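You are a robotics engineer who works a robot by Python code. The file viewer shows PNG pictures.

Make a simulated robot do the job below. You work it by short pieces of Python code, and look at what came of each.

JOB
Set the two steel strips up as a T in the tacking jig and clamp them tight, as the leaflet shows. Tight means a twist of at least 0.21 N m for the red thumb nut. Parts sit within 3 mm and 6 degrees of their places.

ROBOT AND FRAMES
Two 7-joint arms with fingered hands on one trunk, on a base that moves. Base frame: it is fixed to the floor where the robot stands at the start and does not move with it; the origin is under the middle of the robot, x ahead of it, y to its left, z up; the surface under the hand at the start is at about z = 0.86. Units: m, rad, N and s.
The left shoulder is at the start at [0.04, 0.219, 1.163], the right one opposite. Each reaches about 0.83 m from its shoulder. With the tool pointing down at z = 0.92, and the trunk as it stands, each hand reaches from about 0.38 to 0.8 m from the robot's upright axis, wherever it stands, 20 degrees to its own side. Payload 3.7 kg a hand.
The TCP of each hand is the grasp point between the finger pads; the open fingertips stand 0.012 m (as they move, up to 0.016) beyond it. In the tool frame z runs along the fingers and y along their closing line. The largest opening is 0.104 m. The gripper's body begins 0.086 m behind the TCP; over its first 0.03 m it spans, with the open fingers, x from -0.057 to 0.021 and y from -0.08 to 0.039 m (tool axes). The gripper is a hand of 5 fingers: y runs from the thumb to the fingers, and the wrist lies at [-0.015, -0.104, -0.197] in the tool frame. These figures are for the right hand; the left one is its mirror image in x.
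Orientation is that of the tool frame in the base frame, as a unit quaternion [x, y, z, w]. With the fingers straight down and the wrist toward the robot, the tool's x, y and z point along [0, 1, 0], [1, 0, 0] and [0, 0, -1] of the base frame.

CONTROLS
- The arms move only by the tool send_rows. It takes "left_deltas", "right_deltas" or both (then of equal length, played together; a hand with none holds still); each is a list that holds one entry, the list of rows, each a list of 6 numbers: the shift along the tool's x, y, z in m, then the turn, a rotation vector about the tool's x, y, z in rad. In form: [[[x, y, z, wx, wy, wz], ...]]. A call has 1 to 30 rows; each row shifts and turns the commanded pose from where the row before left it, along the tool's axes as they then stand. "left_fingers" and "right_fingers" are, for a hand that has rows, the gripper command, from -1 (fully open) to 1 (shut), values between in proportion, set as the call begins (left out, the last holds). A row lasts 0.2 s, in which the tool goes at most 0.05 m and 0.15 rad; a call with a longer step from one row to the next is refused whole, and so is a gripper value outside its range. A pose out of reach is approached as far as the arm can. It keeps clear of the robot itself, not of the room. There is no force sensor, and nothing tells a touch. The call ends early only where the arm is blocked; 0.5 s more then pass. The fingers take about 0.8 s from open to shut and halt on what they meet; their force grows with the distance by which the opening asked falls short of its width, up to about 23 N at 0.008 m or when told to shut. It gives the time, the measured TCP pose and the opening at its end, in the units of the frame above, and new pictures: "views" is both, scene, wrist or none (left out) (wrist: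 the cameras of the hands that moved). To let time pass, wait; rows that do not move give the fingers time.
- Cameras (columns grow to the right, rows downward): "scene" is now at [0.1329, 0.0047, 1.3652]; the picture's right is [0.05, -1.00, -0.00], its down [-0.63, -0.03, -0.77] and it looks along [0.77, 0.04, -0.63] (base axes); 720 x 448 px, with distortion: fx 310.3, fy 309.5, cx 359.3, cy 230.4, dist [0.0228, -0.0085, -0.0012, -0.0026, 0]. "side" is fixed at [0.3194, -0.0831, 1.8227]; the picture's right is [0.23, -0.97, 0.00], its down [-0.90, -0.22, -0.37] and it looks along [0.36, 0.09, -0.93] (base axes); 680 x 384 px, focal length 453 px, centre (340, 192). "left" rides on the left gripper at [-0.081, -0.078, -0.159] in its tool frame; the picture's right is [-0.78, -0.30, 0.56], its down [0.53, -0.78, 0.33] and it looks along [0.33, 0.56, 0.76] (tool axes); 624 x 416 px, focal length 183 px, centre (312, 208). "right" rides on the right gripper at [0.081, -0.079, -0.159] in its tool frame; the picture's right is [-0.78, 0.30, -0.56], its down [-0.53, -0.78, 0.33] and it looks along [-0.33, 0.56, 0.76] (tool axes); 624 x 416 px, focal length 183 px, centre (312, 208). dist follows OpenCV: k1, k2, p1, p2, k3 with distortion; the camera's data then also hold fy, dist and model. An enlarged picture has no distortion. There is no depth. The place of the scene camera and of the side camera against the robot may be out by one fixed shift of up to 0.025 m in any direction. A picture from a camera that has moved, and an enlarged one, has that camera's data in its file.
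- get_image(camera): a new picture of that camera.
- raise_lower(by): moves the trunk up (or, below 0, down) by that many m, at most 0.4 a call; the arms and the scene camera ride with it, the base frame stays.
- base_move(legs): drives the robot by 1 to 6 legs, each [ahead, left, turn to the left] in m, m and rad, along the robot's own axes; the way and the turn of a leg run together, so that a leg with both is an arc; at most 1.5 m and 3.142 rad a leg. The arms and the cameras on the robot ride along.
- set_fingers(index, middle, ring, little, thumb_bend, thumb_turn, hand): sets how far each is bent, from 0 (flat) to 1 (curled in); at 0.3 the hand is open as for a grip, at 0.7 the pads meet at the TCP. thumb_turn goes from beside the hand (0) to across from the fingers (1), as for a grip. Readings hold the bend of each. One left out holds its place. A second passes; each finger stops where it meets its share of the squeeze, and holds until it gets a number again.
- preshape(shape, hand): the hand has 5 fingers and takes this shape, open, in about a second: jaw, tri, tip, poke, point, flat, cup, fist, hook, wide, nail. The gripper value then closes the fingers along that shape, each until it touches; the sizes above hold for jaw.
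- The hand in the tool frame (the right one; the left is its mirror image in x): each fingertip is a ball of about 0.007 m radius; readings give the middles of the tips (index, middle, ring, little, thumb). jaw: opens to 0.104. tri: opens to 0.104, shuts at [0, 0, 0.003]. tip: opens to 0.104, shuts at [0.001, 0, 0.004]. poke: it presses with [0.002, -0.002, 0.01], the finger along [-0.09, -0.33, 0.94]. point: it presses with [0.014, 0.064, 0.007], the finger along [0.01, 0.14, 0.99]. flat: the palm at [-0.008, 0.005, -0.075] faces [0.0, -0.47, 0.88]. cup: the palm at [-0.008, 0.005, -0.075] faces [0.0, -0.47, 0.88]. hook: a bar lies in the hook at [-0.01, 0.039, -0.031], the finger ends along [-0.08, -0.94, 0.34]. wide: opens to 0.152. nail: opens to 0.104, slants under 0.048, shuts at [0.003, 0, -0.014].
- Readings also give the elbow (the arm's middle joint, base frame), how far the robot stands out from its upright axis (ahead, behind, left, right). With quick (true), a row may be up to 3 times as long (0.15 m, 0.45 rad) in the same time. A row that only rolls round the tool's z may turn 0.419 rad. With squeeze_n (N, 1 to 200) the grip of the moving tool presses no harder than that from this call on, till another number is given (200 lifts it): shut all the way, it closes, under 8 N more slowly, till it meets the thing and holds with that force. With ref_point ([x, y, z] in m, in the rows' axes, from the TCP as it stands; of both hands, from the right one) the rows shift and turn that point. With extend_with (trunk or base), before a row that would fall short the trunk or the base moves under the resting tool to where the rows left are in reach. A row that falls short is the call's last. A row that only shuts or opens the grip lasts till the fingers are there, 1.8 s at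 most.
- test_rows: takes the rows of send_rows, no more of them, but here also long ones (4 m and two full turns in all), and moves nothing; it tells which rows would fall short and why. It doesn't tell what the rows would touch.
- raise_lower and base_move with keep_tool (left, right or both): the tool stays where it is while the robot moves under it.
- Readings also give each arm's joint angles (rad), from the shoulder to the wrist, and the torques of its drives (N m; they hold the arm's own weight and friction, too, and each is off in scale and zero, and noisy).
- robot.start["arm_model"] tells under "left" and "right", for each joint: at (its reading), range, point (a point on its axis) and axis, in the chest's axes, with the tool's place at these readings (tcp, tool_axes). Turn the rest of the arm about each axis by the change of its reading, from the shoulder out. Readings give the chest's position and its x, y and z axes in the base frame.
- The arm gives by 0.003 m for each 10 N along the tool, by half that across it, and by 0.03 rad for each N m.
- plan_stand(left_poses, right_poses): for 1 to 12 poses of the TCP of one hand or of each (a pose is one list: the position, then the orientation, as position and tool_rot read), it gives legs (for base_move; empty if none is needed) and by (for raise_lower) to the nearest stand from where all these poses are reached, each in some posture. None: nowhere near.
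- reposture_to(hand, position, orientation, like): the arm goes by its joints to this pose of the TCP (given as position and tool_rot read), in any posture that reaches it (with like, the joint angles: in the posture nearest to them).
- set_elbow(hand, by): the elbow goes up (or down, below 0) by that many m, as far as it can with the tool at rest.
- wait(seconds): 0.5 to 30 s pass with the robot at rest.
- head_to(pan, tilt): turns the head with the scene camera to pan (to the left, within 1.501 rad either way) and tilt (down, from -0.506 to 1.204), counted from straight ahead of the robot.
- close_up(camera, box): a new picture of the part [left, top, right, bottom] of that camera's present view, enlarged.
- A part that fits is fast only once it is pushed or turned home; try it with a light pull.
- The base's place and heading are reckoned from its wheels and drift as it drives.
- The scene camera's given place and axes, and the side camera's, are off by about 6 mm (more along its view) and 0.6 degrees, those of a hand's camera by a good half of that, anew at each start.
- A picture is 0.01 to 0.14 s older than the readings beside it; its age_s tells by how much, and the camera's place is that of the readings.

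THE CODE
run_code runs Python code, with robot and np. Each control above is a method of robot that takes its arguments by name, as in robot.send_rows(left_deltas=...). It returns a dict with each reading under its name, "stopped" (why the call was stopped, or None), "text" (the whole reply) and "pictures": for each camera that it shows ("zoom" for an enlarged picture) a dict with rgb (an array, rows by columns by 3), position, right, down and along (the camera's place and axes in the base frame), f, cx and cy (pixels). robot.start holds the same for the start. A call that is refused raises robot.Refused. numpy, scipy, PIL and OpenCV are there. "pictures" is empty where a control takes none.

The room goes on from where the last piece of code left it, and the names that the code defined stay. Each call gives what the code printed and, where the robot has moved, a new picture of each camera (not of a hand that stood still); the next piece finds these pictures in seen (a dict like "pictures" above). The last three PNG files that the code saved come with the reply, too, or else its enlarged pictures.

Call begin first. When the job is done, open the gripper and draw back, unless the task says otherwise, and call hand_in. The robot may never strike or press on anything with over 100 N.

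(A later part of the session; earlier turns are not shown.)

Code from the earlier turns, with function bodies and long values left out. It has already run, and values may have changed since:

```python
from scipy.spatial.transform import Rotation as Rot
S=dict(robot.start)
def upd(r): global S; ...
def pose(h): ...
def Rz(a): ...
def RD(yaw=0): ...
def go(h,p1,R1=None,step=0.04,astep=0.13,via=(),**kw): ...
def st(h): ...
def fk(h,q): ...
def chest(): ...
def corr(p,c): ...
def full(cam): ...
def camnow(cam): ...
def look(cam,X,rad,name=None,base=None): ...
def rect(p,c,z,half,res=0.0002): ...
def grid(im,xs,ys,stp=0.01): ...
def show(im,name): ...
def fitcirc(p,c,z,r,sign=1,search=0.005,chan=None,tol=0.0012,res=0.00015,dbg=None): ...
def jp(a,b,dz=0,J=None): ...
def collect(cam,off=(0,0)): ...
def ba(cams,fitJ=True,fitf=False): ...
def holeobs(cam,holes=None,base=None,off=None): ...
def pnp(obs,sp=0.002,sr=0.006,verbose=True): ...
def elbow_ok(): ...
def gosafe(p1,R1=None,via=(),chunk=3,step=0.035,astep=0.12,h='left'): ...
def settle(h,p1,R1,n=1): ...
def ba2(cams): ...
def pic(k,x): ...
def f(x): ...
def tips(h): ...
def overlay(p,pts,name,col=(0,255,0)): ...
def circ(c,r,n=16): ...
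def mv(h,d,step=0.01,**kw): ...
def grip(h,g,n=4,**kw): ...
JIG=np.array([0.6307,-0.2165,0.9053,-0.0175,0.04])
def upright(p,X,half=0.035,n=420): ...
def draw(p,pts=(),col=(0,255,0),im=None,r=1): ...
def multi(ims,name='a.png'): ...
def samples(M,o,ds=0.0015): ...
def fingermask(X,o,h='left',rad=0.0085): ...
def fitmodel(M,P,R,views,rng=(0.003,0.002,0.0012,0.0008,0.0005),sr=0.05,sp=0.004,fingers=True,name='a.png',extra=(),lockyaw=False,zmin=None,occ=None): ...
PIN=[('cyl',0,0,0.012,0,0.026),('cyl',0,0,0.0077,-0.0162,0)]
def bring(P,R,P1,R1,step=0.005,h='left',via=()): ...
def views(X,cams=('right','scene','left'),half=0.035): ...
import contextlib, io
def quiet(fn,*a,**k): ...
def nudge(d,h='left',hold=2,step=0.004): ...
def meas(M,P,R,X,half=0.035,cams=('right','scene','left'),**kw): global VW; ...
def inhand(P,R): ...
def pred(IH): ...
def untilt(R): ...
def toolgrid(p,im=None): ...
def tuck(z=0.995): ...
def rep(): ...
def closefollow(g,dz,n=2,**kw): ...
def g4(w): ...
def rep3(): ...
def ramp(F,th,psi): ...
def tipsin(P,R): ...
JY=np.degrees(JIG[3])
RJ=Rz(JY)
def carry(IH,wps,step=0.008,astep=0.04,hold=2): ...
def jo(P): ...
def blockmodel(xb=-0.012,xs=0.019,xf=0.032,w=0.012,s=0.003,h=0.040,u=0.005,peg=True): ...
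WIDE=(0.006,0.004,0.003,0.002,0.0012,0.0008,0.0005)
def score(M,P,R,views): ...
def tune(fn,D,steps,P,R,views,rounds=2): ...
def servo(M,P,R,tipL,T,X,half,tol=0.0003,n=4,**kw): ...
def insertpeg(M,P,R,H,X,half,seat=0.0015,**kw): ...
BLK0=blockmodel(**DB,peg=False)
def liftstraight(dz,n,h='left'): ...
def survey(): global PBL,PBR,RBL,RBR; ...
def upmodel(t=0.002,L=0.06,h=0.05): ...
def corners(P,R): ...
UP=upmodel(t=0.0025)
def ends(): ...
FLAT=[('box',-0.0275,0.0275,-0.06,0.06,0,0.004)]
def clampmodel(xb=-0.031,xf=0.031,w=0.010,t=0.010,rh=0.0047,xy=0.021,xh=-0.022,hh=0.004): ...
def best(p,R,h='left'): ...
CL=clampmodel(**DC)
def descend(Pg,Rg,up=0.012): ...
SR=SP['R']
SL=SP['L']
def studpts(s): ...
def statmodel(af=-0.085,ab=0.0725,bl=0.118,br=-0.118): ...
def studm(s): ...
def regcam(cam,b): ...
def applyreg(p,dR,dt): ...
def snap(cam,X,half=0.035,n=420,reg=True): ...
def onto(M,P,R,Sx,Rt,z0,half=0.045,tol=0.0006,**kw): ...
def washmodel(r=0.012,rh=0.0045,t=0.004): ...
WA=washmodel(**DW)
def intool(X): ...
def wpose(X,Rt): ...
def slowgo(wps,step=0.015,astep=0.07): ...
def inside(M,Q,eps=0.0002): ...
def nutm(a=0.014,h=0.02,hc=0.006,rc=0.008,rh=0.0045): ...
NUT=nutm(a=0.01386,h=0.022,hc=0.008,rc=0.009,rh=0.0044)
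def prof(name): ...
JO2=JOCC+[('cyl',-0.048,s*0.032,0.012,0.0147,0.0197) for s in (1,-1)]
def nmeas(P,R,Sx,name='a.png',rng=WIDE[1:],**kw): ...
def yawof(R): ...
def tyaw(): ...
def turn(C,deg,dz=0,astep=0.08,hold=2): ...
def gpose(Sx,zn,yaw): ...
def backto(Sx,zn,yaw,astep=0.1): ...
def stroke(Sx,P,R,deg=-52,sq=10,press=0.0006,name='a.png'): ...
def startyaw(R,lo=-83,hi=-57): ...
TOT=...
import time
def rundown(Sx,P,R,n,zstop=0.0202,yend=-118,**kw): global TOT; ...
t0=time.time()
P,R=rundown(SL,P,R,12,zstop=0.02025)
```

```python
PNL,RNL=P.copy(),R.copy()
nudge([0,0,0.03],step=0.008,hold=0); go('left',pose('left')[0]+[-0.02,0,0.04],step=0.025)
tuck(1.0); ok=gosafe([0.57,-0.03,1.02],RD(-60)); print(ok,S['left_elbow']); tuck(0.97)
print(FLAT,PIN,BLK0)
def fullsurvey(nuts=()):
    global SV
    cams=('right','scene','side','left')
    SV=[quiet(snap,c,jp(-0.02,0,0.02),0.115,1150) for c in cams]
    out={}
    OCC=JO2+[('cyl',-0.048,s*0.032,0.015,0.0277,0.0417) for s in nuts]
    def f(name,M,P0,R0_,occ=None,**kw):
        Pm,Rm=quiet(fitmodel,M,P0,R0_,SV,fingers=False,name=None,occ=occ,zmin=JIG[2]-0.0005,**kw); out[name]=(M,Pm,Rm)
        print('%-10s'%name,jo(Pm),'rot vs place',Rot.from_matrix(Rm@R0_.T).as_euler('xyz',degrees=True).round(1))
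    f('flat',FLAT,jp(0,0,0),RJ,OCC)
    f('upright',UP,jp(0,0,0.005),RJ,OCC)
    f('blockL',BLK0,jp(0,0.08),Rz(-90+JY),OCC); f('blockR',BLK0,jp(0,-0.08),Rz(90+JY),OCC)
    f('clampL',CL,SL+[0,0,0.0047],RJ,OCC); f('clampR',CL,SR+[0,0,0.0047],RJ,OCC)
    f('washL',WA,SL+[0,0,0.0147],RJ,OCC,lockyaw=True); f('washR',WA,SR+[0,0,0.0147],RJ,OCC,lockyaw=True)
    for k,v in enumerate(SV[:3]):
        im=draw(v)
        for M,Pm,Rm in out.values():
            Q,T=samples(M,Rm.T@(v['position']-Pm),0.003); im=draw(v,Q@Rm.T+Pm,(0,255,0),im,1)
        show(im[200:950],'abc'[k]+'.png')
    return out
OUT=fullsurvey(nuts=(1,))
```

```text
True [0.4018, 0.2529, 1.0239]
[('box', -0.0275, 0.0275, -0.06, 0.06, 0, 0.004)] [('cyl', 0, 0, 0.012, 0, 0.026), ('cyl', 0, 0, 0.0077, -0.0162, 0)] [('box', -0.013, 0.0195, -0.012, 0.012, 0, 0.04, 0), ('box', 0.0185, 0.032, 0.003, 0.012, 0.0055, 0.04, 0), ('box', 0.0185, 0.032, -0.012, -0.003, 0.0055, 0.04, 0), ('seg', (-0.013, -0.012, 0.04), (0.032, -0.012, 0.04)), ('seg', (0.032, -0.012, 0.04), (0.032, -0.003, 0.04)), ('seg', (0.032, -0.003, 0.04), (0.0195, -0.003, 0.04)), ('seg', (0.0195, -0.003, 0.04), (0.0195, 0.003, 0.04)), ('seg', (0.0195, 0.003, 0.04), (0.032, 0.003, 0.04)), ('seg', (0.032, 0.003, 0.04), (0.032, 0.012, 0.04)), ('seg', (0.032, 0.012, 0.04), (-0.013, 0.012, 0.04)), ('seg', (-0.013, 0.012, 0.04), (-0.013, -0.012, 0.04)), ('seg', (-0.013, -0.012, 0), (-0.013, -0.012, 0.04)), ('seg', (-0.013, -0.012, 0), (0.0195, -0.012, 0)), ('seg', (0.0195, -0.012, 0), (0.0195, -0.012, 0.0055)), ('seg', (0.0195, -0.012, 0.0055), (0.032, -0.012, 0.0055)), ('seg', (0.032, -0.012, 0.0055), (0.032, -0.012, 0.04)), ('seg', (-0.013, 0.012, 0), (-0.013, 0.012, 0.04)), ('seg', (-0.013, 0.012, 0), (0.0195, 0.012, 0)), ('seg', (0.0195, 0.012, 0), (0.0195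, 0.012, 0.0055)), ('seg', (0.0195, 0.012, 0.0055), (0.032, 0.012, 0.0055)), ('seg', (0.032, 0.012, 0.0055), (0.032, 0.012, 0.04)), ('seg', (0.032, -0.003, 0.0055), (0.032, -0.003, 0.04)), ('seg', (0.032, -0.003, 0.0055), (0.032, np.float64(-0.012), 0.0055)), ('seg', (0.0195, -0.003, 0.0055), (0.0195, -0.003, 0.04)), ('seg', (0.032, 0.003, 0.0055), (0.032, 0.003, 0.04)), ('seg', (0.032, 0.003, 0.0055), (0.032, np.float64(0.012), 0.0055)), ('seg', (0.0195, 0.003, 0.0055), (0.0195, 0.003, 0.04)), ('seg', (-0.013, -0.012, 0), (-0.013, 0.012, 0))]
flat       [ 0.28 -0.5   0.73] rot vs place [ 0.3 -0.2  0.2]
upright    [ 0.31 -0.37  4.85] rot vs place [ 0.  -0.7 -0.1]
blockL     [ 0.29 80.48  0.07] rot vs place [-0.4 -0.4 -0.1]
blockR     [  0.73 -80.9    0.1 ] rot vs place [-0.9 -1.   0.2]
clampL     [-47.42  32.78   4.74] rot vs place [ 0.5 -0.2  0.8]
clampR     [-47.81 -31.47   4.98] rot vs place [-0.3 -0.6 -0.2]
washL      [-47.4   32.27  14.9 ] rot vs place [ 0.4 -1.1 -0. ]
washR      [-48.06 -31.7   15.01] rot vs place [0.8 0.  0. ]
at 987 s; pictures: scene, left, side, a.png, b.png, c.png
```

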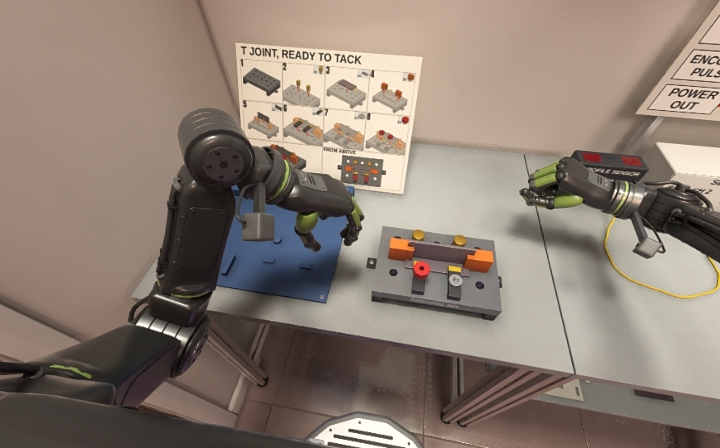

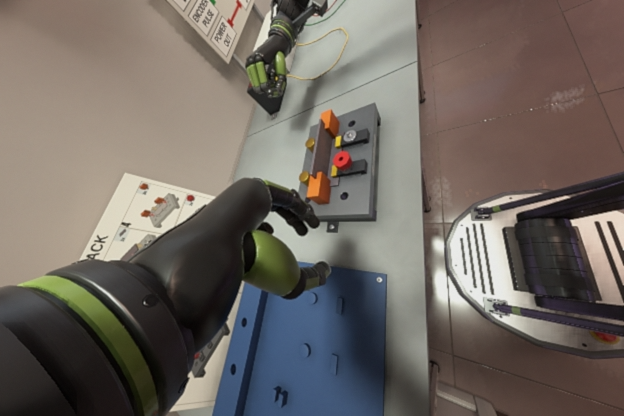

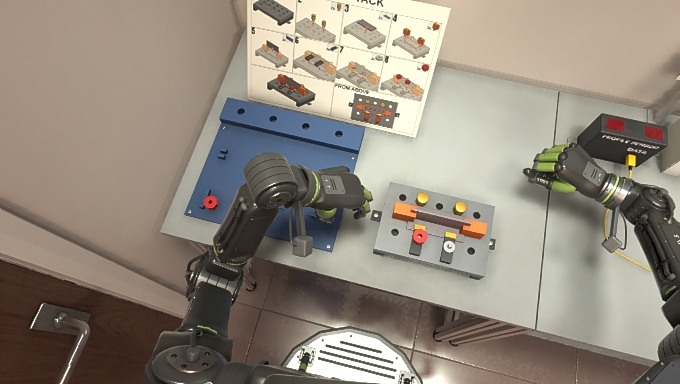

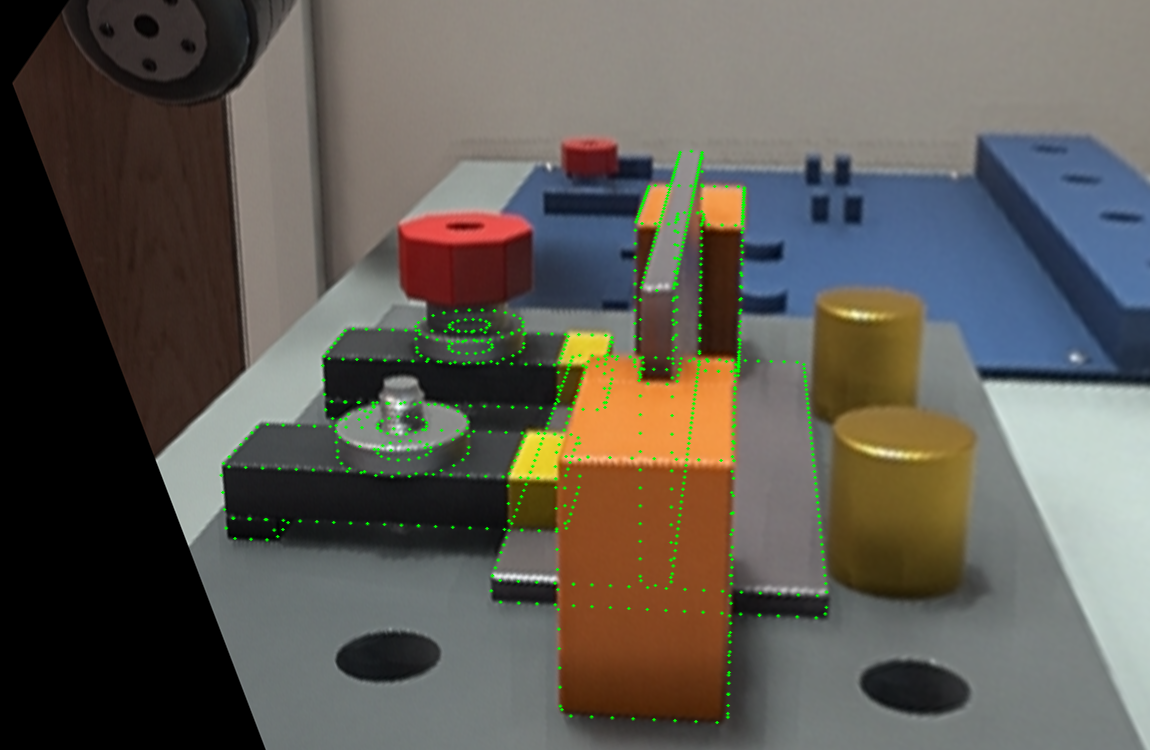

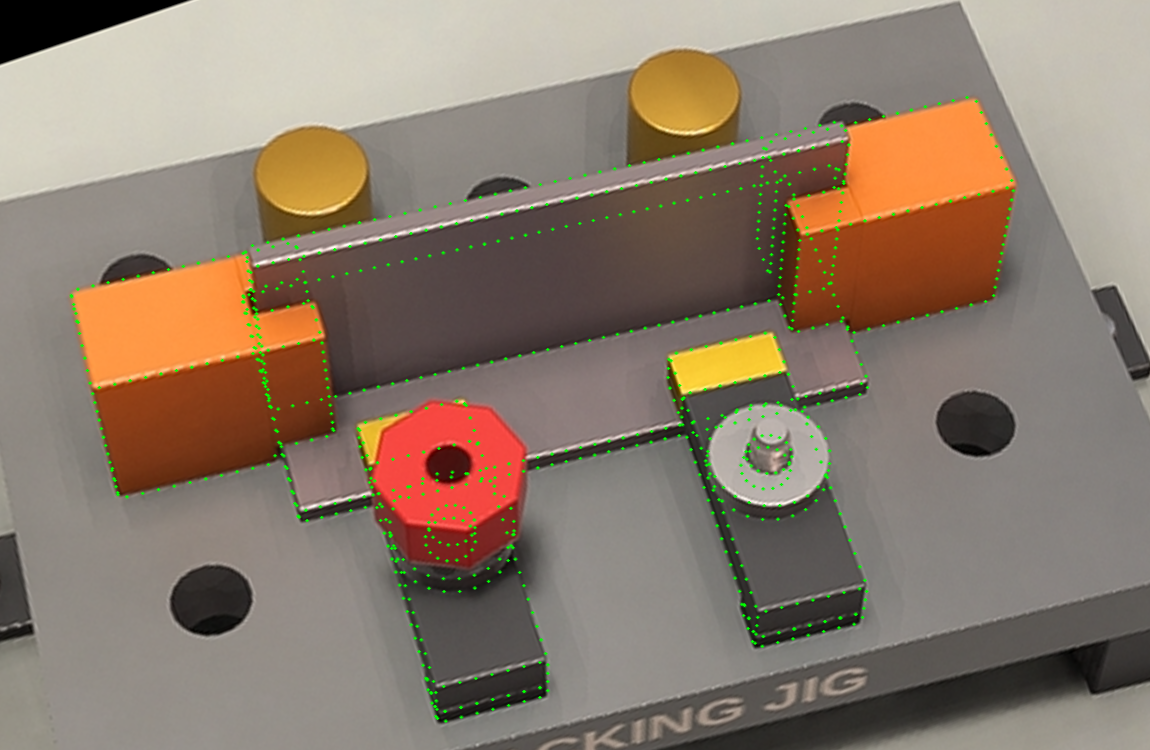

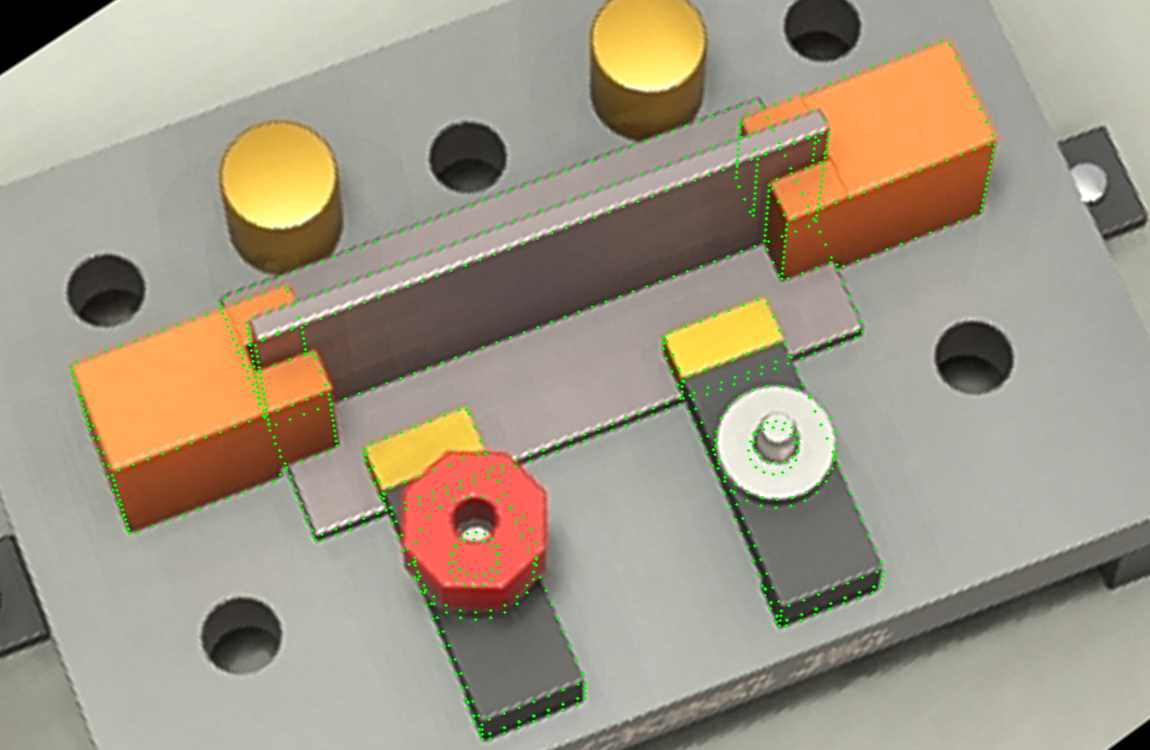

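```python
P,R=PNL.copy(),RNL.copy()
ys=startyaw(R); Pg,Rg=gpose(SL,0.0202,ys)
grip('left',g4(0.038),2)
ok=gosafe(Pg+[0,0,0.06],Rg); go('left',Pg+[0,0,0.025],Rg,step=0.015); nudge([0,0,0]); descend(Pg,Rg,0.02); print(S['left_elbow'])
P,R=nmeas(P,R,SL,rng=WIDE[3:])
P,R=rundown(SL,P,R,5,zstop=0.018)
```

```text
tcp [ 0.5838 -0.1828  0.9451] w 0.0378 idx [ 0.5846 -0.2104  0.9409] mid [ 0.6019 -0.2036  0.9409] thb [ 0.5743 -0.1575  0.9421] tq [ 9.8 -2.6  4.5  4.4]
[0.4376, 0.1453, 0.9967]
 nut [ 0.12 -0.32 20.2 ] tilt [0.5 1.1] yaw 66.1 | tool yaw -68.9 intool [-0.9  1.  19.6] w 0.0378
 nut [ 0.17 -0.04 20.07] tilt [0.4 0.6] yaw 17.6 | tool yaw -117.9 intool [-3.9  0.2 18.4] w 0.0361
    turned -48.5 w 0.0237 tq [11.37 -3.39  4.88  4.5   1.04  0.62  0.13] elb [0.4795, 0.1225, 1.0414]
 nut [ 0.26 -0.13 19.98] tilt [0.3 0.8] yaw -22.5 | tool yaw -117.7 intool [-0.4  0.7 18.5] w 0.0364
    turned -40.1 w 0.0218 tq [11.79 -2.43  4.99  3.77  0.64  0.68  0.  ] elb [0.483, 0.1249, 1.0451]
 nut [ 0.28  0.15 19.82] tilt [0.2 0.2] yaw -61.6 | tool yaw -117.8 intool [-3.3  0.5 20.9] w 0.0359
    turned -39.1 w 0.0238 tq [12.22 -4.33  5.16  3.87  0.78  1.07 -0.1 ] elb [0.4835, 0.127, 1.0456]
 nut [ 0.27 -0.1  19.8 ] tilt [-0.3  0.6] yaw -100.4 | tool yaw -117.9 intool [-2.5  1.7 21.1] w 0.0367
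    turned -38.8 w 0.0221 tq [14.05 -3.45  6.47  3.86  0.38  1.08 -0.24] elb [0.4862, 0.1269, 1.0496]
 nut [ 0.3   0.07 19.72] tilt [0.3 0.3] yaw -153.5 | tool yaw -117.3 intool [-1.2  0.3 21. ] w 0.0372
    turned -53.2 w 0.0229 tq [11.   -3.91  4.15  4.88  2.05 -0.48  0.1 ] elb [0.4866, 0.1315, 1.048]
TOT -1519.7903257274315
at 1045 s; pictures: scene, left, side, a.png
```

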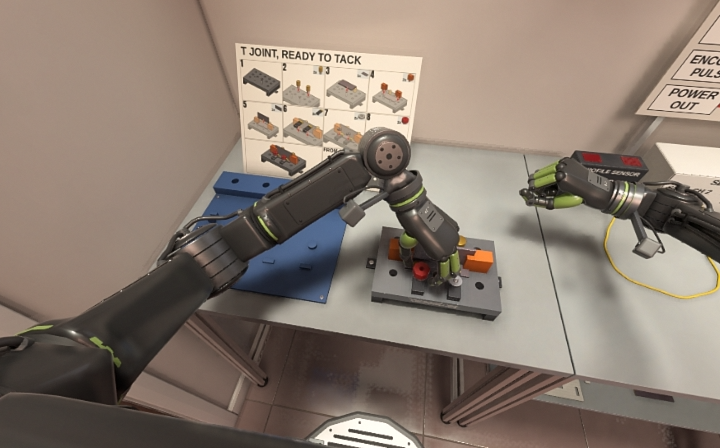

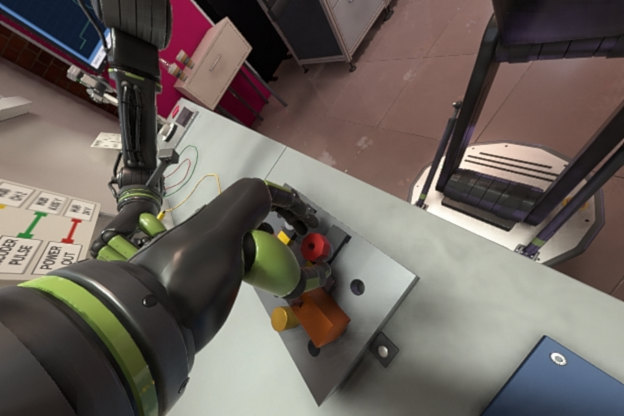

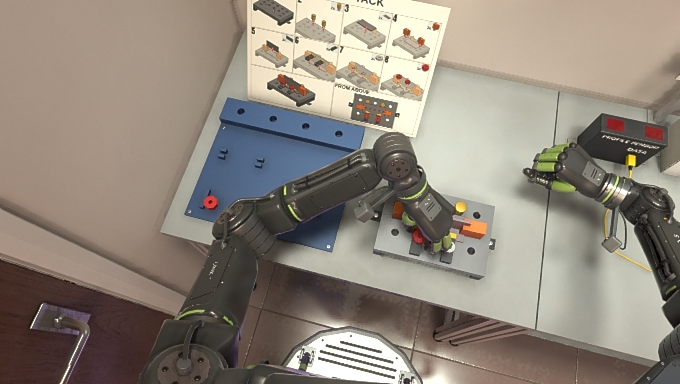

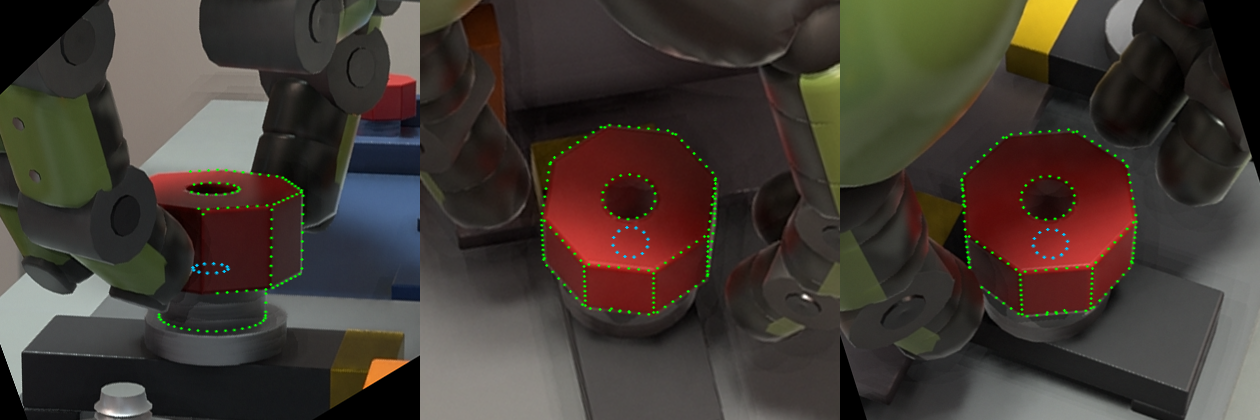

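```python
def nyaw(P,R,Sx,name='a.png'):
    vs=[snap(c,Sx+[0,0,0.034],0.035,reg=False) for c in ('right','scene','left')]
    vs2=[]
    for v in vs:
        # each view gets its own shift, so that only the angle is shared
        vs2.append(v)
    ys=[]
    for v in vs[1:]:
        b=None
        for d in (0,-12):
            buf=io.StringIO()
            with contextlib.redirect_stdout(buf): P2,R2=fitmodel(NUT,P,Rz(yawof(R)+d),[v],rng=(0.003,0.002,0.0012,0.0008,0.0005),sr=0.1,sp=0.002,name=None,occ=JO2)
            n=eval(buf.getvalue().split('inliers')[1].split('P')[0])[0]
            if b is None or n[0]>b[0]: b=(n[0],yawof(R2))
        ys.append(b)
    multi([v['rgb'] for v in vs],name)
    y0=yawof(R); dd=[((y-y0+30)%45-30) for n,y in ys]; k=int(np.argmax([n for n,y in ys]))
    d=np.mean(dd) if abs(dd[0]-dd[1])<2 else dd[k]
    return Rz(y0+d),d,[(n,round(x,1)) for (n,y),x in zip(ys,dd)]
def tq(n=6):
    a=[]
    for i in range(n): full('left'); a.append(S['left_joint torques'])
    return np.mean(a,0),np.std(a,0)
def tstroke(Sx,P,R,sq,steps,g=1.0):
    C=Sx+[0.0002,-0.0002,0.03]; tot=0
    t0,s0=tq(); print('free tq',t0.round(2),s0.round(2))
    grip('left',g4(0.030),2,squeeze_n=6); grip('left',g4(0.022),3,squeeze_n=10); grip('left',g,4,squeeze_n=sq)
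    for d in [0]+list(steps):
        if d: 
            r=turn(C,d,astep=0.05)
            if r['stopped']: print('STOP',r['stopped']); break
        R,dn,dbg=nyaw(P,R,Sx); tot+=dn; t,_=tq(3); ft=np.array(S['left_fingertips'])[[0,1,4]]*1000
        print('tool %.1f nut %.1f (sum %.1f)'%(tyaw(),yawof(R),tot),dbg,'w',S['left_grip_width'],'tips',ft.round(1).tolist(),'dtq',(t-t0).round(2))
    return R
backto(SL,0.0197,startyaw(R)); P=SL+[0.0002,-0.0001,0.0197]
R,d,dbg=nyaw(P,R,SL); print(d,dbg)
R=tstroke(SL,P,R,16,[-8,-8,-8,-8])
```

```text
-0.9036974563616411 [(91, np.float64(-0.2)), (133, np.float64(-1.6))]
free tq [10.18 -2.85  4.45  4.16  0.    0.63  0.11] [0. 0. 0. 0. 0. 0. 0.]
tool -63.4 nut -153.8 (sum 0.7) [(78, np.float64(1.0)), (110, np.float64(0.3))] w 0.0238 tips [[-8.8, 17.7, 3.5], [10.0, 18.0, 3.3], [0.3, -18.3, 2.0]] dtq [-0.12  0.53  0.19 -0.41  0.13 -0.09 -0.08]
tool -71.2 nut -153.7 (sum 0.7) [(111, np.float64(0.4)), (103, np.float64(-0.3))] w 0.0237 tips [[-8.4, 19.2, 3.3], [8.8, 17.8, 3.4], [-1.8, -18.2, 1.8]] dtq [-0.95  0.14 -0.07  0.62  0.83  0.08 -0.08]
tool -79.1 nut -154.3 (sum 0.2) [(115, np.float64(-0.1)), (104, np.float64(-1.0))] w 0.0227 tips [[-8.4, 19.2, 3.3], [8.4, 18.7, 4.9], [-2.5, -17.1, 1.8]] dtq [-0.33  0.36  0.42  0.2   0.52  0.16 -0.11]
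tool -86.9 nut -154.9 (sum -0.4) [(111, np.float64(-0.6)), (96, np.float64(-0.5))] w 0.0227 tips [[-8.4, 19.2, 3.3], [8.4, 18.7, 4.9], [-2.5, -17.1, 1.8]] dtq [ 0.8   1.03  1.02 -0.1   0.19  0.32 -0.29]
tool -94.9 nut -161.8 (sum -7.4) [(111, np.float64(-7.0)), (109, np.float64(-6.9))] w 0.0227 tips [[-8.4, 19.2, 3.3], [8.4, 18.7, 4.9], [-2.5, -17.1, 1.8]] dtq [ 2.    0.45  1.22 -0.75  0.09  0.24 -0.41]
at 1056 s; pictures: scene, left, side, a.png
```

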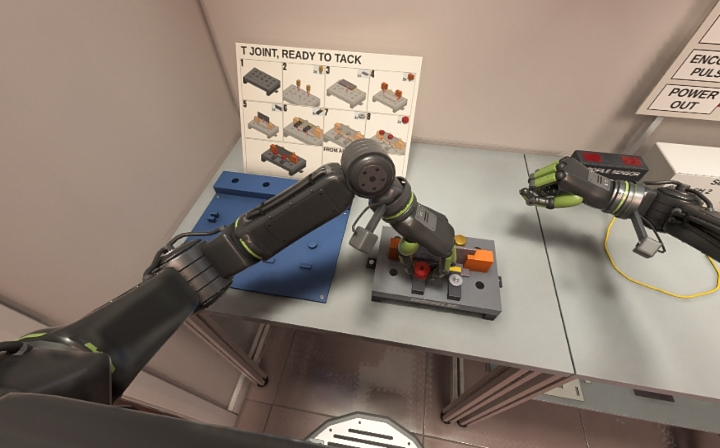

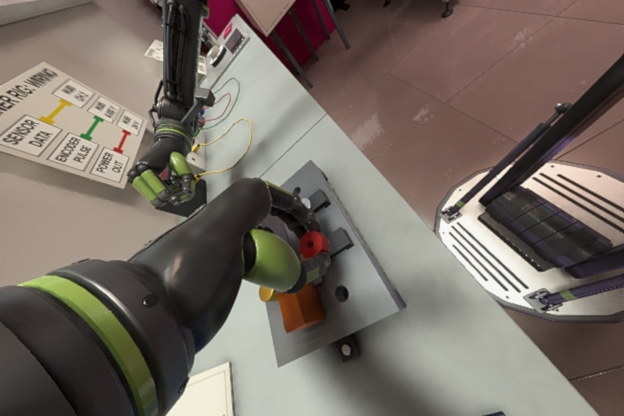

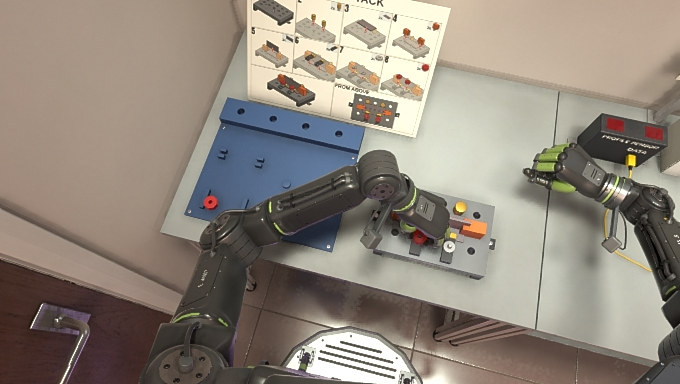

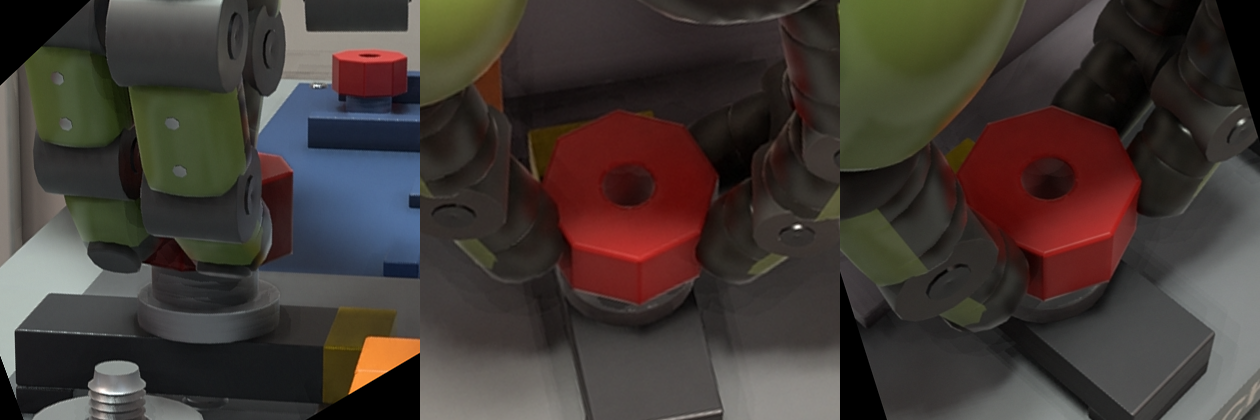

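```python
AM=robot.start['arm_model']['left']; print(AM)
print(S['chest position'],S['chest axes'],S['left_joint angles'])
a=[]
for i in range(6):
    r=upd(robot.wait(seconds=0.5)); a.append(S['left_joint torques']); print(S['left_joint torques'],pose('left')[0],np.array(S['left_fingertips'])[[0,1,4]].round(4).tolist())
print(np.std(a,0))
```

```text
{'at': [0.71785, 0.26302, -0.08063, 1.88269, 0.28484, -1.92039, 0.16458], 'range': [[-1.15192, 2.96706], [-0.40143, 2.56563], [-2.56563, 2.56563], [0.03491, 2.51327], [-2.86234, 2.86234], [-2.00713, 2.00713], [-3.00197, 3.00197]], 'point': [[0.037, 0.1509, 0.0006], [0.037, 0.2195, 0.0006], [0.0976, 0.2442, -0.0684], [0.2543, 0.3003, -0.2167], [0.3208, 0.2904, -0.1485], [0.4265, 0.2598, 0.0175], [0.4597, 0.2598, -0.0263]], 'axis': [[0.0, -1.0, 0.0003], [0.7515, 0.0002, 0.6598], [-0.6371, -0.2598, 0.7257], [0.1105, -0.9625, -0.2476], [-0.5306, 0.1535, -0.8336], [-0.1302, -0.9865, -0.0988], [-0.6051, 0.0001, 0.7961]], 'slides': [False, False, False, False, False, False, False], 'tcp': [0.5317, 0.2448, -0.1793], 'tool_axes': [[-0.0002, 1.0, -0.0003], [1.0, 0.0002, 0.0042], [0.0042, -0.0003, -1.0]]}
[0.1936, -0.1365, 1.2321] [[1.0, 0.0014, -0.0023], [-0.0014, 1.0, 0.0014], [0.0023, -0.0014, 1.0]] [0.819, 0.267, -0.909, 1.766, 1.199, -1.457, -0.517]
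[12.08, -2.2, 5.77, 3.56, 0.06, 0.94, -0.29] [ 0.5833 -0.1829  0.9453] [[-0.0084, 0.0192, 0.0033], [0.0086, 0.0177, 0.0029], [-0.0025, -0.0171, 0.0018]]
[11.94, -2.05, 5.75, 3.64, 0.08, 0.96, -0.3] [ 0.5834 -0.1829  0.9453] [[-0.0094, 0.0174, 0.0026], [0.0094, 0.0179, 0.004], [-0.0025, -0.0171, 0.0018]]
[12.0, -2.08, 5.82, 3.59, 0.1, 0.95, -0.31] [ 0.5833 -0.1828  0.9453] [[-0.0094, 0.0174, 0.0026], [0.0094, 0.0179, 0.004], [-0.0025, -0.0171, 0.0018]]
[12.0, -2.18, 5.81, 3.56, 0.08, 0.97, -0.3] [ 0.5833 -0.1828  0.9453] [[-0.0094, 0.0174, 0.0026], [0.0094, 0.0179, 0.004], [-0.0025, -0.0171, 0.0018]]
[12.14, -2.07, 5.79, 3.53, 0.08, 0.98, -0.28] [ 0.5833 -0.1828  0.9453] [[-0.0094, 0.0174, 0.0026], [0.0094, 0.0179, 0.004], [-0.0025, -0.0171, 0.0018]]
[12.06, -2.16, 5.75, 3.68, 0.08, 0.98, -0.28] [ 0.5833 -0.1828  0.9453] [[-0.0094, 0.0174, 0.0026], [0.0094, 0.0179, 0.004], [-0.0025, -0.0171, 0.0018]]
[0.0647 0.0585 0.0273 0.0515 0.0115 0.0149 0.0111]
at 1059 s; pictures: scene, side
```

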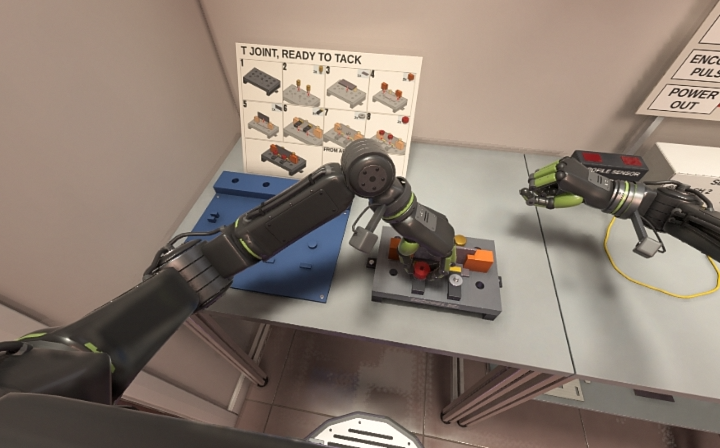

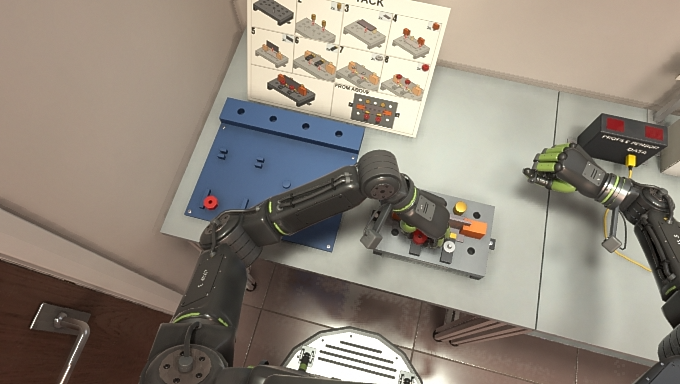

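```python
def tq(n=3):
    a=[S['left_joint torques']]
    for i in range(n-1): upd(robot.wait(seconds=0.5)); a.append(S['left_joint torques'])
    return np.mean(a,0),np.std(a,0)
HOLD=(tyaw(),np.array(S['left_joint angles']),np.mean(a,0))
def jac(q,X):
    _,_,pts,axs=fk('left',q); A=np.array(S['chest axes']).T; c=np.array(S['chest position'])
    pts=c+pts@A.T; axs=axs@A.T
    return np.hstack([np.cross(axs,X-pts),axs])
SIG=np.array([0.35,0.35,0.25,0.25,0.08,0.08,0.03])
def wrench(q,dt,X,prior=(30,30,30,0.1,0.1,3)):
    J=jac(q,X); A=np.vstack([J/SIG[:,None],np.diag(1/np.array(prior))]); b=np.r_[dt/SIG,np.zeros(6)]
    w=np.linalg.lstsq(A,b,rcond=None)[0]; cov=np.linalg.inv(A.T@A); return w,np.sqrt(np.diag(cov)),J@w-dt
grip('left',g4(0.036),4); R,d,dbg=nyaw(P,R,SL); print('after release',d,dbg,yawof(R))
def baseline(Sx,zn,y0,steps):
    backto(Sx,zn,y0); B=[]
    for d in steps:
        turn(Sx+[0.0002,-0.0002,0.03],d,astep=0.05); B.append((tyaw(),np.array(S['left_joint angles']),tq(2)[0])); print('%.1f'%B[-1][0],B[-1][1],B[-1][2].round(2))
    return B
BL=baseline(SL,0.0197,-63.4,[-8]*7)
def basetq(B,y):
    ys=np.array([b[0] for b in B]); T=np.array([b[2] for b in B]); return np.array([np.polyval(np.polyfit(ys,T[:,k],2),y) for k in range(7)])
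print(HOLD); print(wrench(HOLD[1],HOLD[2]-basetq(BL,HOLD[0]),SL+[0,0,0.036]))
print(jac(HOLD[1],SL+[0,0,0.036]).round(3))
```

```text
after release 0.9785339675306801 [(130, np.float64(1.1)), (136, np.float64(0.8))] -160.81799374021864
-71.4 [ 0.744  0.284 -0.906  1.93   0.901 -1.429 -0.061] [10.14 -2.45  5.03  4.14  0.14  0.71  0.08]
-79.3 [ 0.773  0.284 -0.909  1.878  1.012 -1.424 -0.211] [10.43 -2.24  5.24  4.03  0.26  0.7   0.08]
-87.6 [ 0.799  0.278 -0.915  1.82   1.117 -1.424 -0.375] [10.75 -1.7   5.34  4.02  0.38  0.66  0.08]
-95.3 [ 0.833  0.264 -0.918  1.759  1.211 -1.452 -0.518] [11.03 -2.21  5.37  3.93  0.44  0.62  0.08]
-103.4 [ 0.86   0.243 -0.927  1.691  1.295 -1.485 -0.67 ] [11.69 -2.28  5.4   3.7   0.62  0.51  0.05]
-111.7 [ 0.888  0.222 -0.937  1.628  1.365 -1.531 -0.817] [11.94 -1.82  5.37  3.86  0.7   0.44  0.08]
-119.3 [ 0.92   0.19  -0.951  1.557  1.426 -1.585 -0.951] [11.9  -2.49  5.36  3.78  0.71  0.38  0.09]
(np.float64(-94.92933164035391), array([ 0.819,  0.267, -0.909,  1.766,  1.199, -1.457, -0.517]), array([12.0367, -2.1233,  5.7817,  3.5933,  0.08  ,  0.9633, -0.2933]))
Traceback (most recent call last):
  File "code140", line 23, in <module>
    print(HOLD); print(wrench(HOLD[1],HOLD[2]-basetq(BL,HOLD[0]),SL+[0,0,0.036]))
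                       ~~~~~~^^^^^^^^^^^^^^^^^^^^^^^^^^^^^^^^^^^^^^^^^^^^^^^^^^^
  File "code140", line 12, in wrench
    J=jac(q,X); A=np.vstack([J/SIG[:,None],np.diag(1/np.array(prior))]); b=np.r_[dt/SIG,np.zeros(6)]
  File "code140", line 7, in jac
    _,_,pts,axs=fk('left',q); A=np.array(S['chest axes']).T; c=np.array(S['chest position'])
                ~~^^^^^^^^^^
  File "code9", line 5, in fk
    m=AM[h]; T=np.eye(4); pts=[];axs=[]
      ~~^^^
KeyError: 'left'
at 1075 s; pictures: scene, left, side, a.png
```

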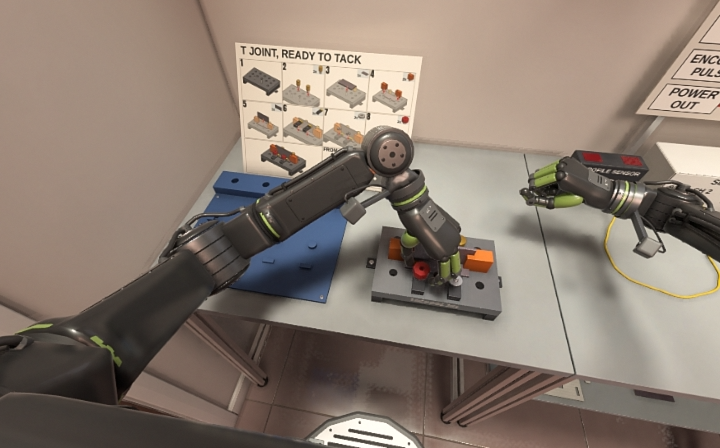

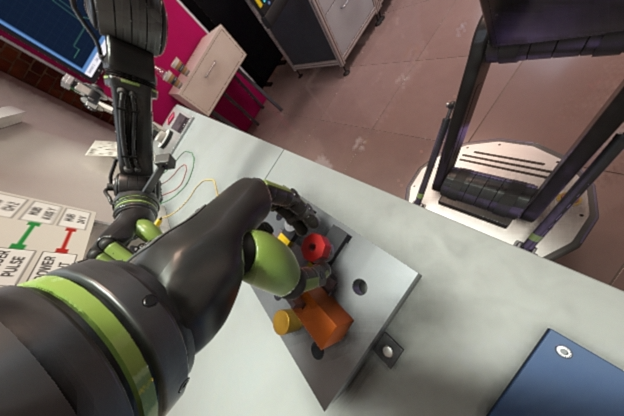

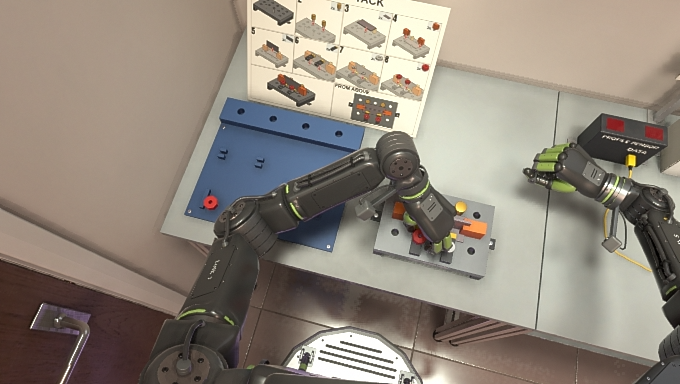

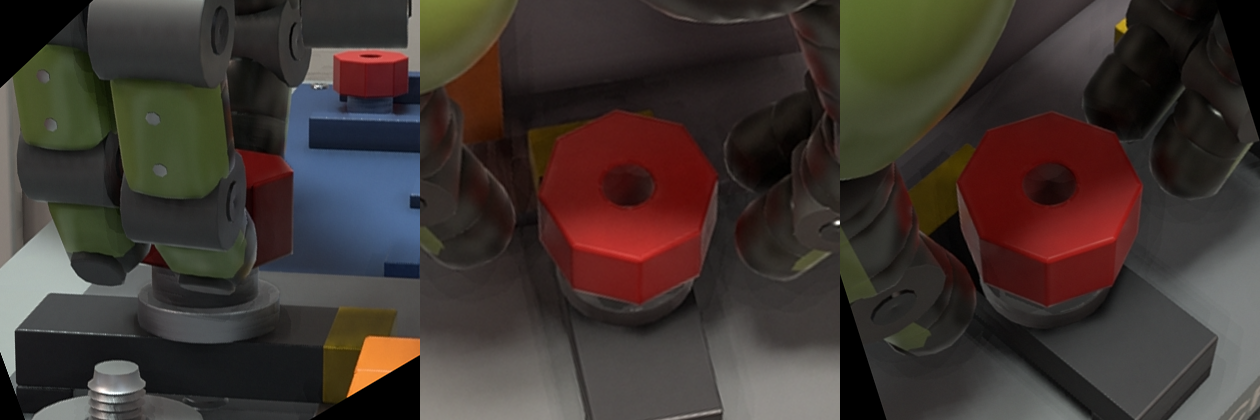

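```python
AM=robot.start['arm_model']
np.set_printoptions(suppress=True)
print(HOLD[2]-basetq(BL,HOLD[0])); print(wrench(HOLD[1],HOLD[2]-basetq(BL,HOLD[0]),SL+[0,0,0.036]))
print(wrench(HOLD[1],HOLD[2]-basetq(BL,HOLD[0]),SL+[0,0,0.036],prior=(30,30,30,3,3,3)))
print(jac(HOLD[1],SL+[0,0,0.036]).round(3))
for b in BL: print(wrench(b[1],b[2]-basetq(BL,b[0]),SL+[0,0,0.036])[0].round(3))
```

```text
[ 0.8739 -0.1353  0.4014 -0.2961 -0.4045  0.3596 -0.3596]
(array([ 2.9911, -1.082 , -0.2521,  0.008 ,  0.0073, -0.3239]), array([0.4951, 0.5646, 0.6052, 0.0913, 0.0907, 0.063 ]), array([-0.0985,  0.0382,  0.0344,  0.0532, -0.0036,  0.0034, -0.0004]))
(array([ 3.324 , -1.3873, -0.1835,  0.0818,  0.076 , -0.3681]), array([1.1618, 1.0767, 0.6654, 0.2521, 0.244 , 0.1513]), array([-0.046 , -0.0305,  0.0305,  0.0029, -0.0023, -0.0027, -0.0001]))
[[ 0.291 -0.     0.351  0.001 -1.    -0.001]
 [ 0.194  0.455 -0.182  0.683  0.     0.73 ]
 [ 0.253  0.026  0.28  -0.704 -0.266  0.659]
 [-0.178 -0.117  0.209 -0.42  -0.592 -0.688]
 [-0.205 -0.076  0.064 -0.426  0.798 -0.427]
 [ 0.096 -0.189  0.085 -0.899 -0.321  0.297]
 [-0.038 -0.009  0.009  0.051  0.598  0.8  ]]
[-0.006  0.003  0.034  0.006  0.003 -0.008]
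[ 0.018 -0.038  0.002  0.001  0.003  0.001]
[-0.049  0.238 -0.006 -0.028 -0.007  0.015]
[ 0.016 -0.305 -0.227  0.017 -0.018  0.023]
[ 0.059 -0.085  0.14   0.02   0.025 -0.044]
[-0.032  0.334  0.229 -0.021 -0.     0.002]
[-0.008 -0.143 -0.17   0.005 -0.005  0.011]
at 1075 s; pictures: none, as the robot has not moved
```

```python
def tstroke(Sx,P,R,sq,B,step=-6,Mstop=0.40,yend=-118,g=1.0):
    C=Sx+[0.0002,-0.0002,0.03]; tot=0; L=[]
    grip('left',g4(0.030),2,squeeze_n=6); grip('left',g4(0.022),3,squeeze_n=10); grip('left',g,4,squeeze_n=sq)
    while tyaw()+step>yend-2:
        r=turn(C,step,astep=0.04)
        if r['stopped']: print('STOP',r['stopped']); break
        t,_=tq(2); w,sd,res=wrench(np.array(S['left_joint angles']),t-basetq(B,tyaw()),Sx+[0,0,0.036])
        R,dn,dbg=nyaw(P,R,Sx); tot+=dn
        print('tool %.1f nut %.1f (sum %.1f)'%(tyaw(),yawof(R),tot),[(n,float(x)) for n,x in dbg],'w',S['left_grip_width'],'F',w[:3].round(1),'M',w[3:].round(3),'res',np.abs(res/SIG).max().round(1))
        L.append((tyaw(),yawof(R),w))
        if -w[5]>Mstop or np.linalg.norm(w[:3])>25: break
    return R,L
backto(SL,0.0197,startyaw(R)); R,d,dbg=nyaw(P,R,SL); print(d,dbg,tyaw(),yawof(R))
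R,L1=tstroke(SL,P,R,23,BL)
```

```text
-1.0064812214167205 [(133, np.float64(-0.4)), (129, np.float64(-1.6))] -70.99987039761473 -161.82447496163536
tool -76.9 nut -161.3 (sum 0.5) [(108, 0.8), (105, 0.2)] w 0.0221 F [-0.5 -0.3  1.1] M [ 0.003 -0.002 -0.098] res 0.3
tool -82.8 nut -162.0 (sum -0.2) [(109, -0.1), (110, -1.3)] w 0.0211 F [-2.5 -0.9 -0.2] M [ 0.014 -0.038 -0.176] res 0.7
tool -88.4 nut -162.4 (sum -0.6) [(109, -0.1), (104, -0.7)] w 0.0209 F [-0.1 -0.3  1.6] M [-0.046 -0.001 -0.299] res 1.0
tool -94.4 nut -170.6 (sum -8.8) [(103, -7.8), (112, -8.6)] w 0.0209 F [0.4 2.5 0.5] M [-0.017  0.023 -0.352] res 0.4
tool -100.2 nut -175.3 (sum -13.5) [(96, -4.5), (111, -4.9)] w 0.0209 F [2.8 0.  0.3] M [ 0.04   0.013 -0.394] res 0.8
tool -106.3 nut 178.8 (sum -19.4) [(100, -6.3), (113, -5.4)] w 0.0209 F [ 3.7  0.  -0.5] M [ 0.007  0.025 -0.417] res 0.6
at 1092 s; pictures: scene, left, side, a.png
```

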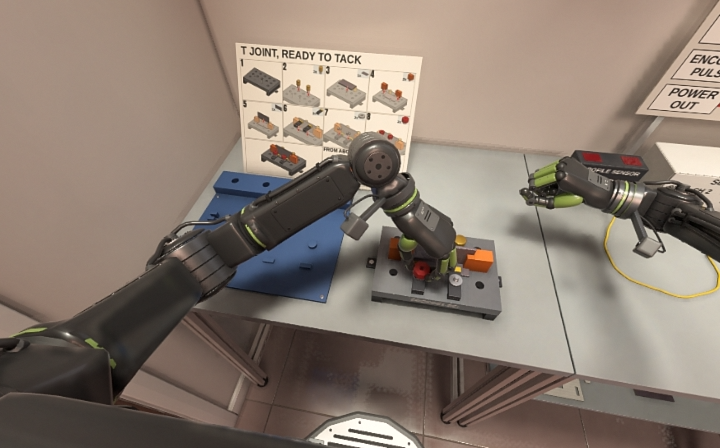

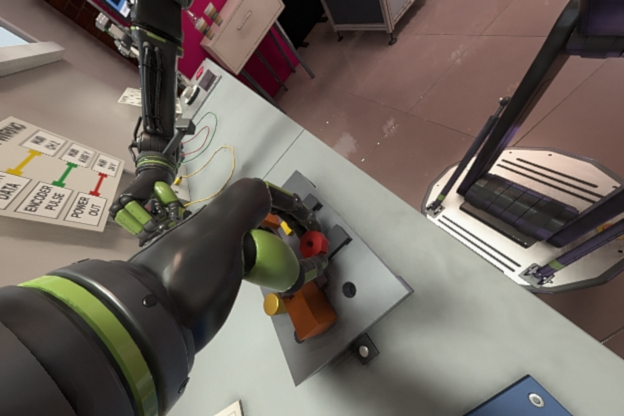

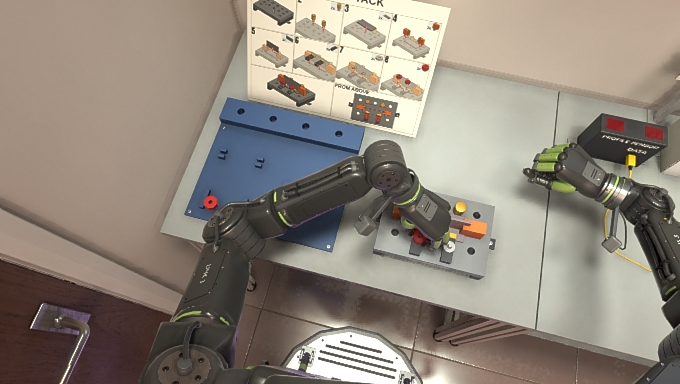

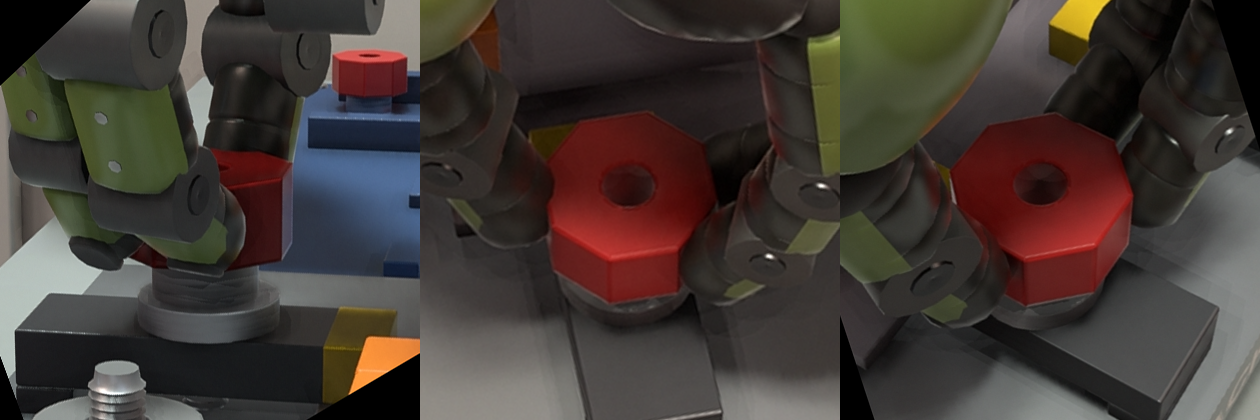

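```python
turn(SL+[0.0002,-0.0002,0.03],8,astep=0.05); grip('left',g4(0.038),5)
P,R=nmeas(P,R,SL,rng=WIDE[3:],name='b.png'); PNL,RNL=P.copy(),R.copy()
nudge([0,0,0.03],step=0.008,hold=0); go('left',pose('left')[0]+[-0.02,0,0.04],step=0.025)
tuck(1.0); ok=gosafe([0.59,-0.05,1.01],RD(-50)); print(ok,S['left_elbow']); tuck(0.96)
ok=ok and gosafe([0.59,0.06,0.98],RD(-20)); print(ok,S['left_elbow']); tuck(0.95)
ok=ok and gosafe([0.59,0.15,0.965],RD(0)); print(ok,S['left_elbow']); tuck(0.95)
NB=np.array([0.568,0.272,0.877])
vs=[snap(c,NB,0.035,reg=False) for c in ('scene','side','left','right')]
bv=None
for yw in (0,15,30):
    P_,R_=quiet(fitmodel,NUT,[0.568,0.272,0.866],Rz(yw),vs[:3],rng=WIDE,fingers=False,name=None,sr=0.03)
    sc,P_,R_=score(NUT,P_,R_,vs[:3]); print(sc,P_,yawof(R_))
    if bv is None or sc>bv[0]: bv=(sc,P_,R_)
PB,RB=fitmodel(NUT,bv[1],bv[2],vs,fingers=False,name='a.png',sr=0.01)
```

```text
nut [ 0.39  0.15 19.72] tilt [-0.2 -0.4] yaw 179.6 | tool yaw -99.2 intool [-1.6  1.2 19.1] w 0.0405
True [0.4104, 0.2178, 1.0097]
True [0.329, 0.2328, 0.972]
True [0.2874, 0.2296, 0.9539]
78.0 [0.5719 0.2702 0.864 ] 3.3246021733814266
175.0 [0.5714 0.2713 0.8636] 20.18170852699352
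170.0 [0.5714 0.2713 0.8636] 20.10973213638702
 fit inliers [(134, 162), (7, 16), (69, 96), (44, 86)] P [0.5712 0.2709 0.8641] rpy [ 0.73 -0.56 20.38]
at 1106 s; pictures: scene, left, side, b.png, a.png
```

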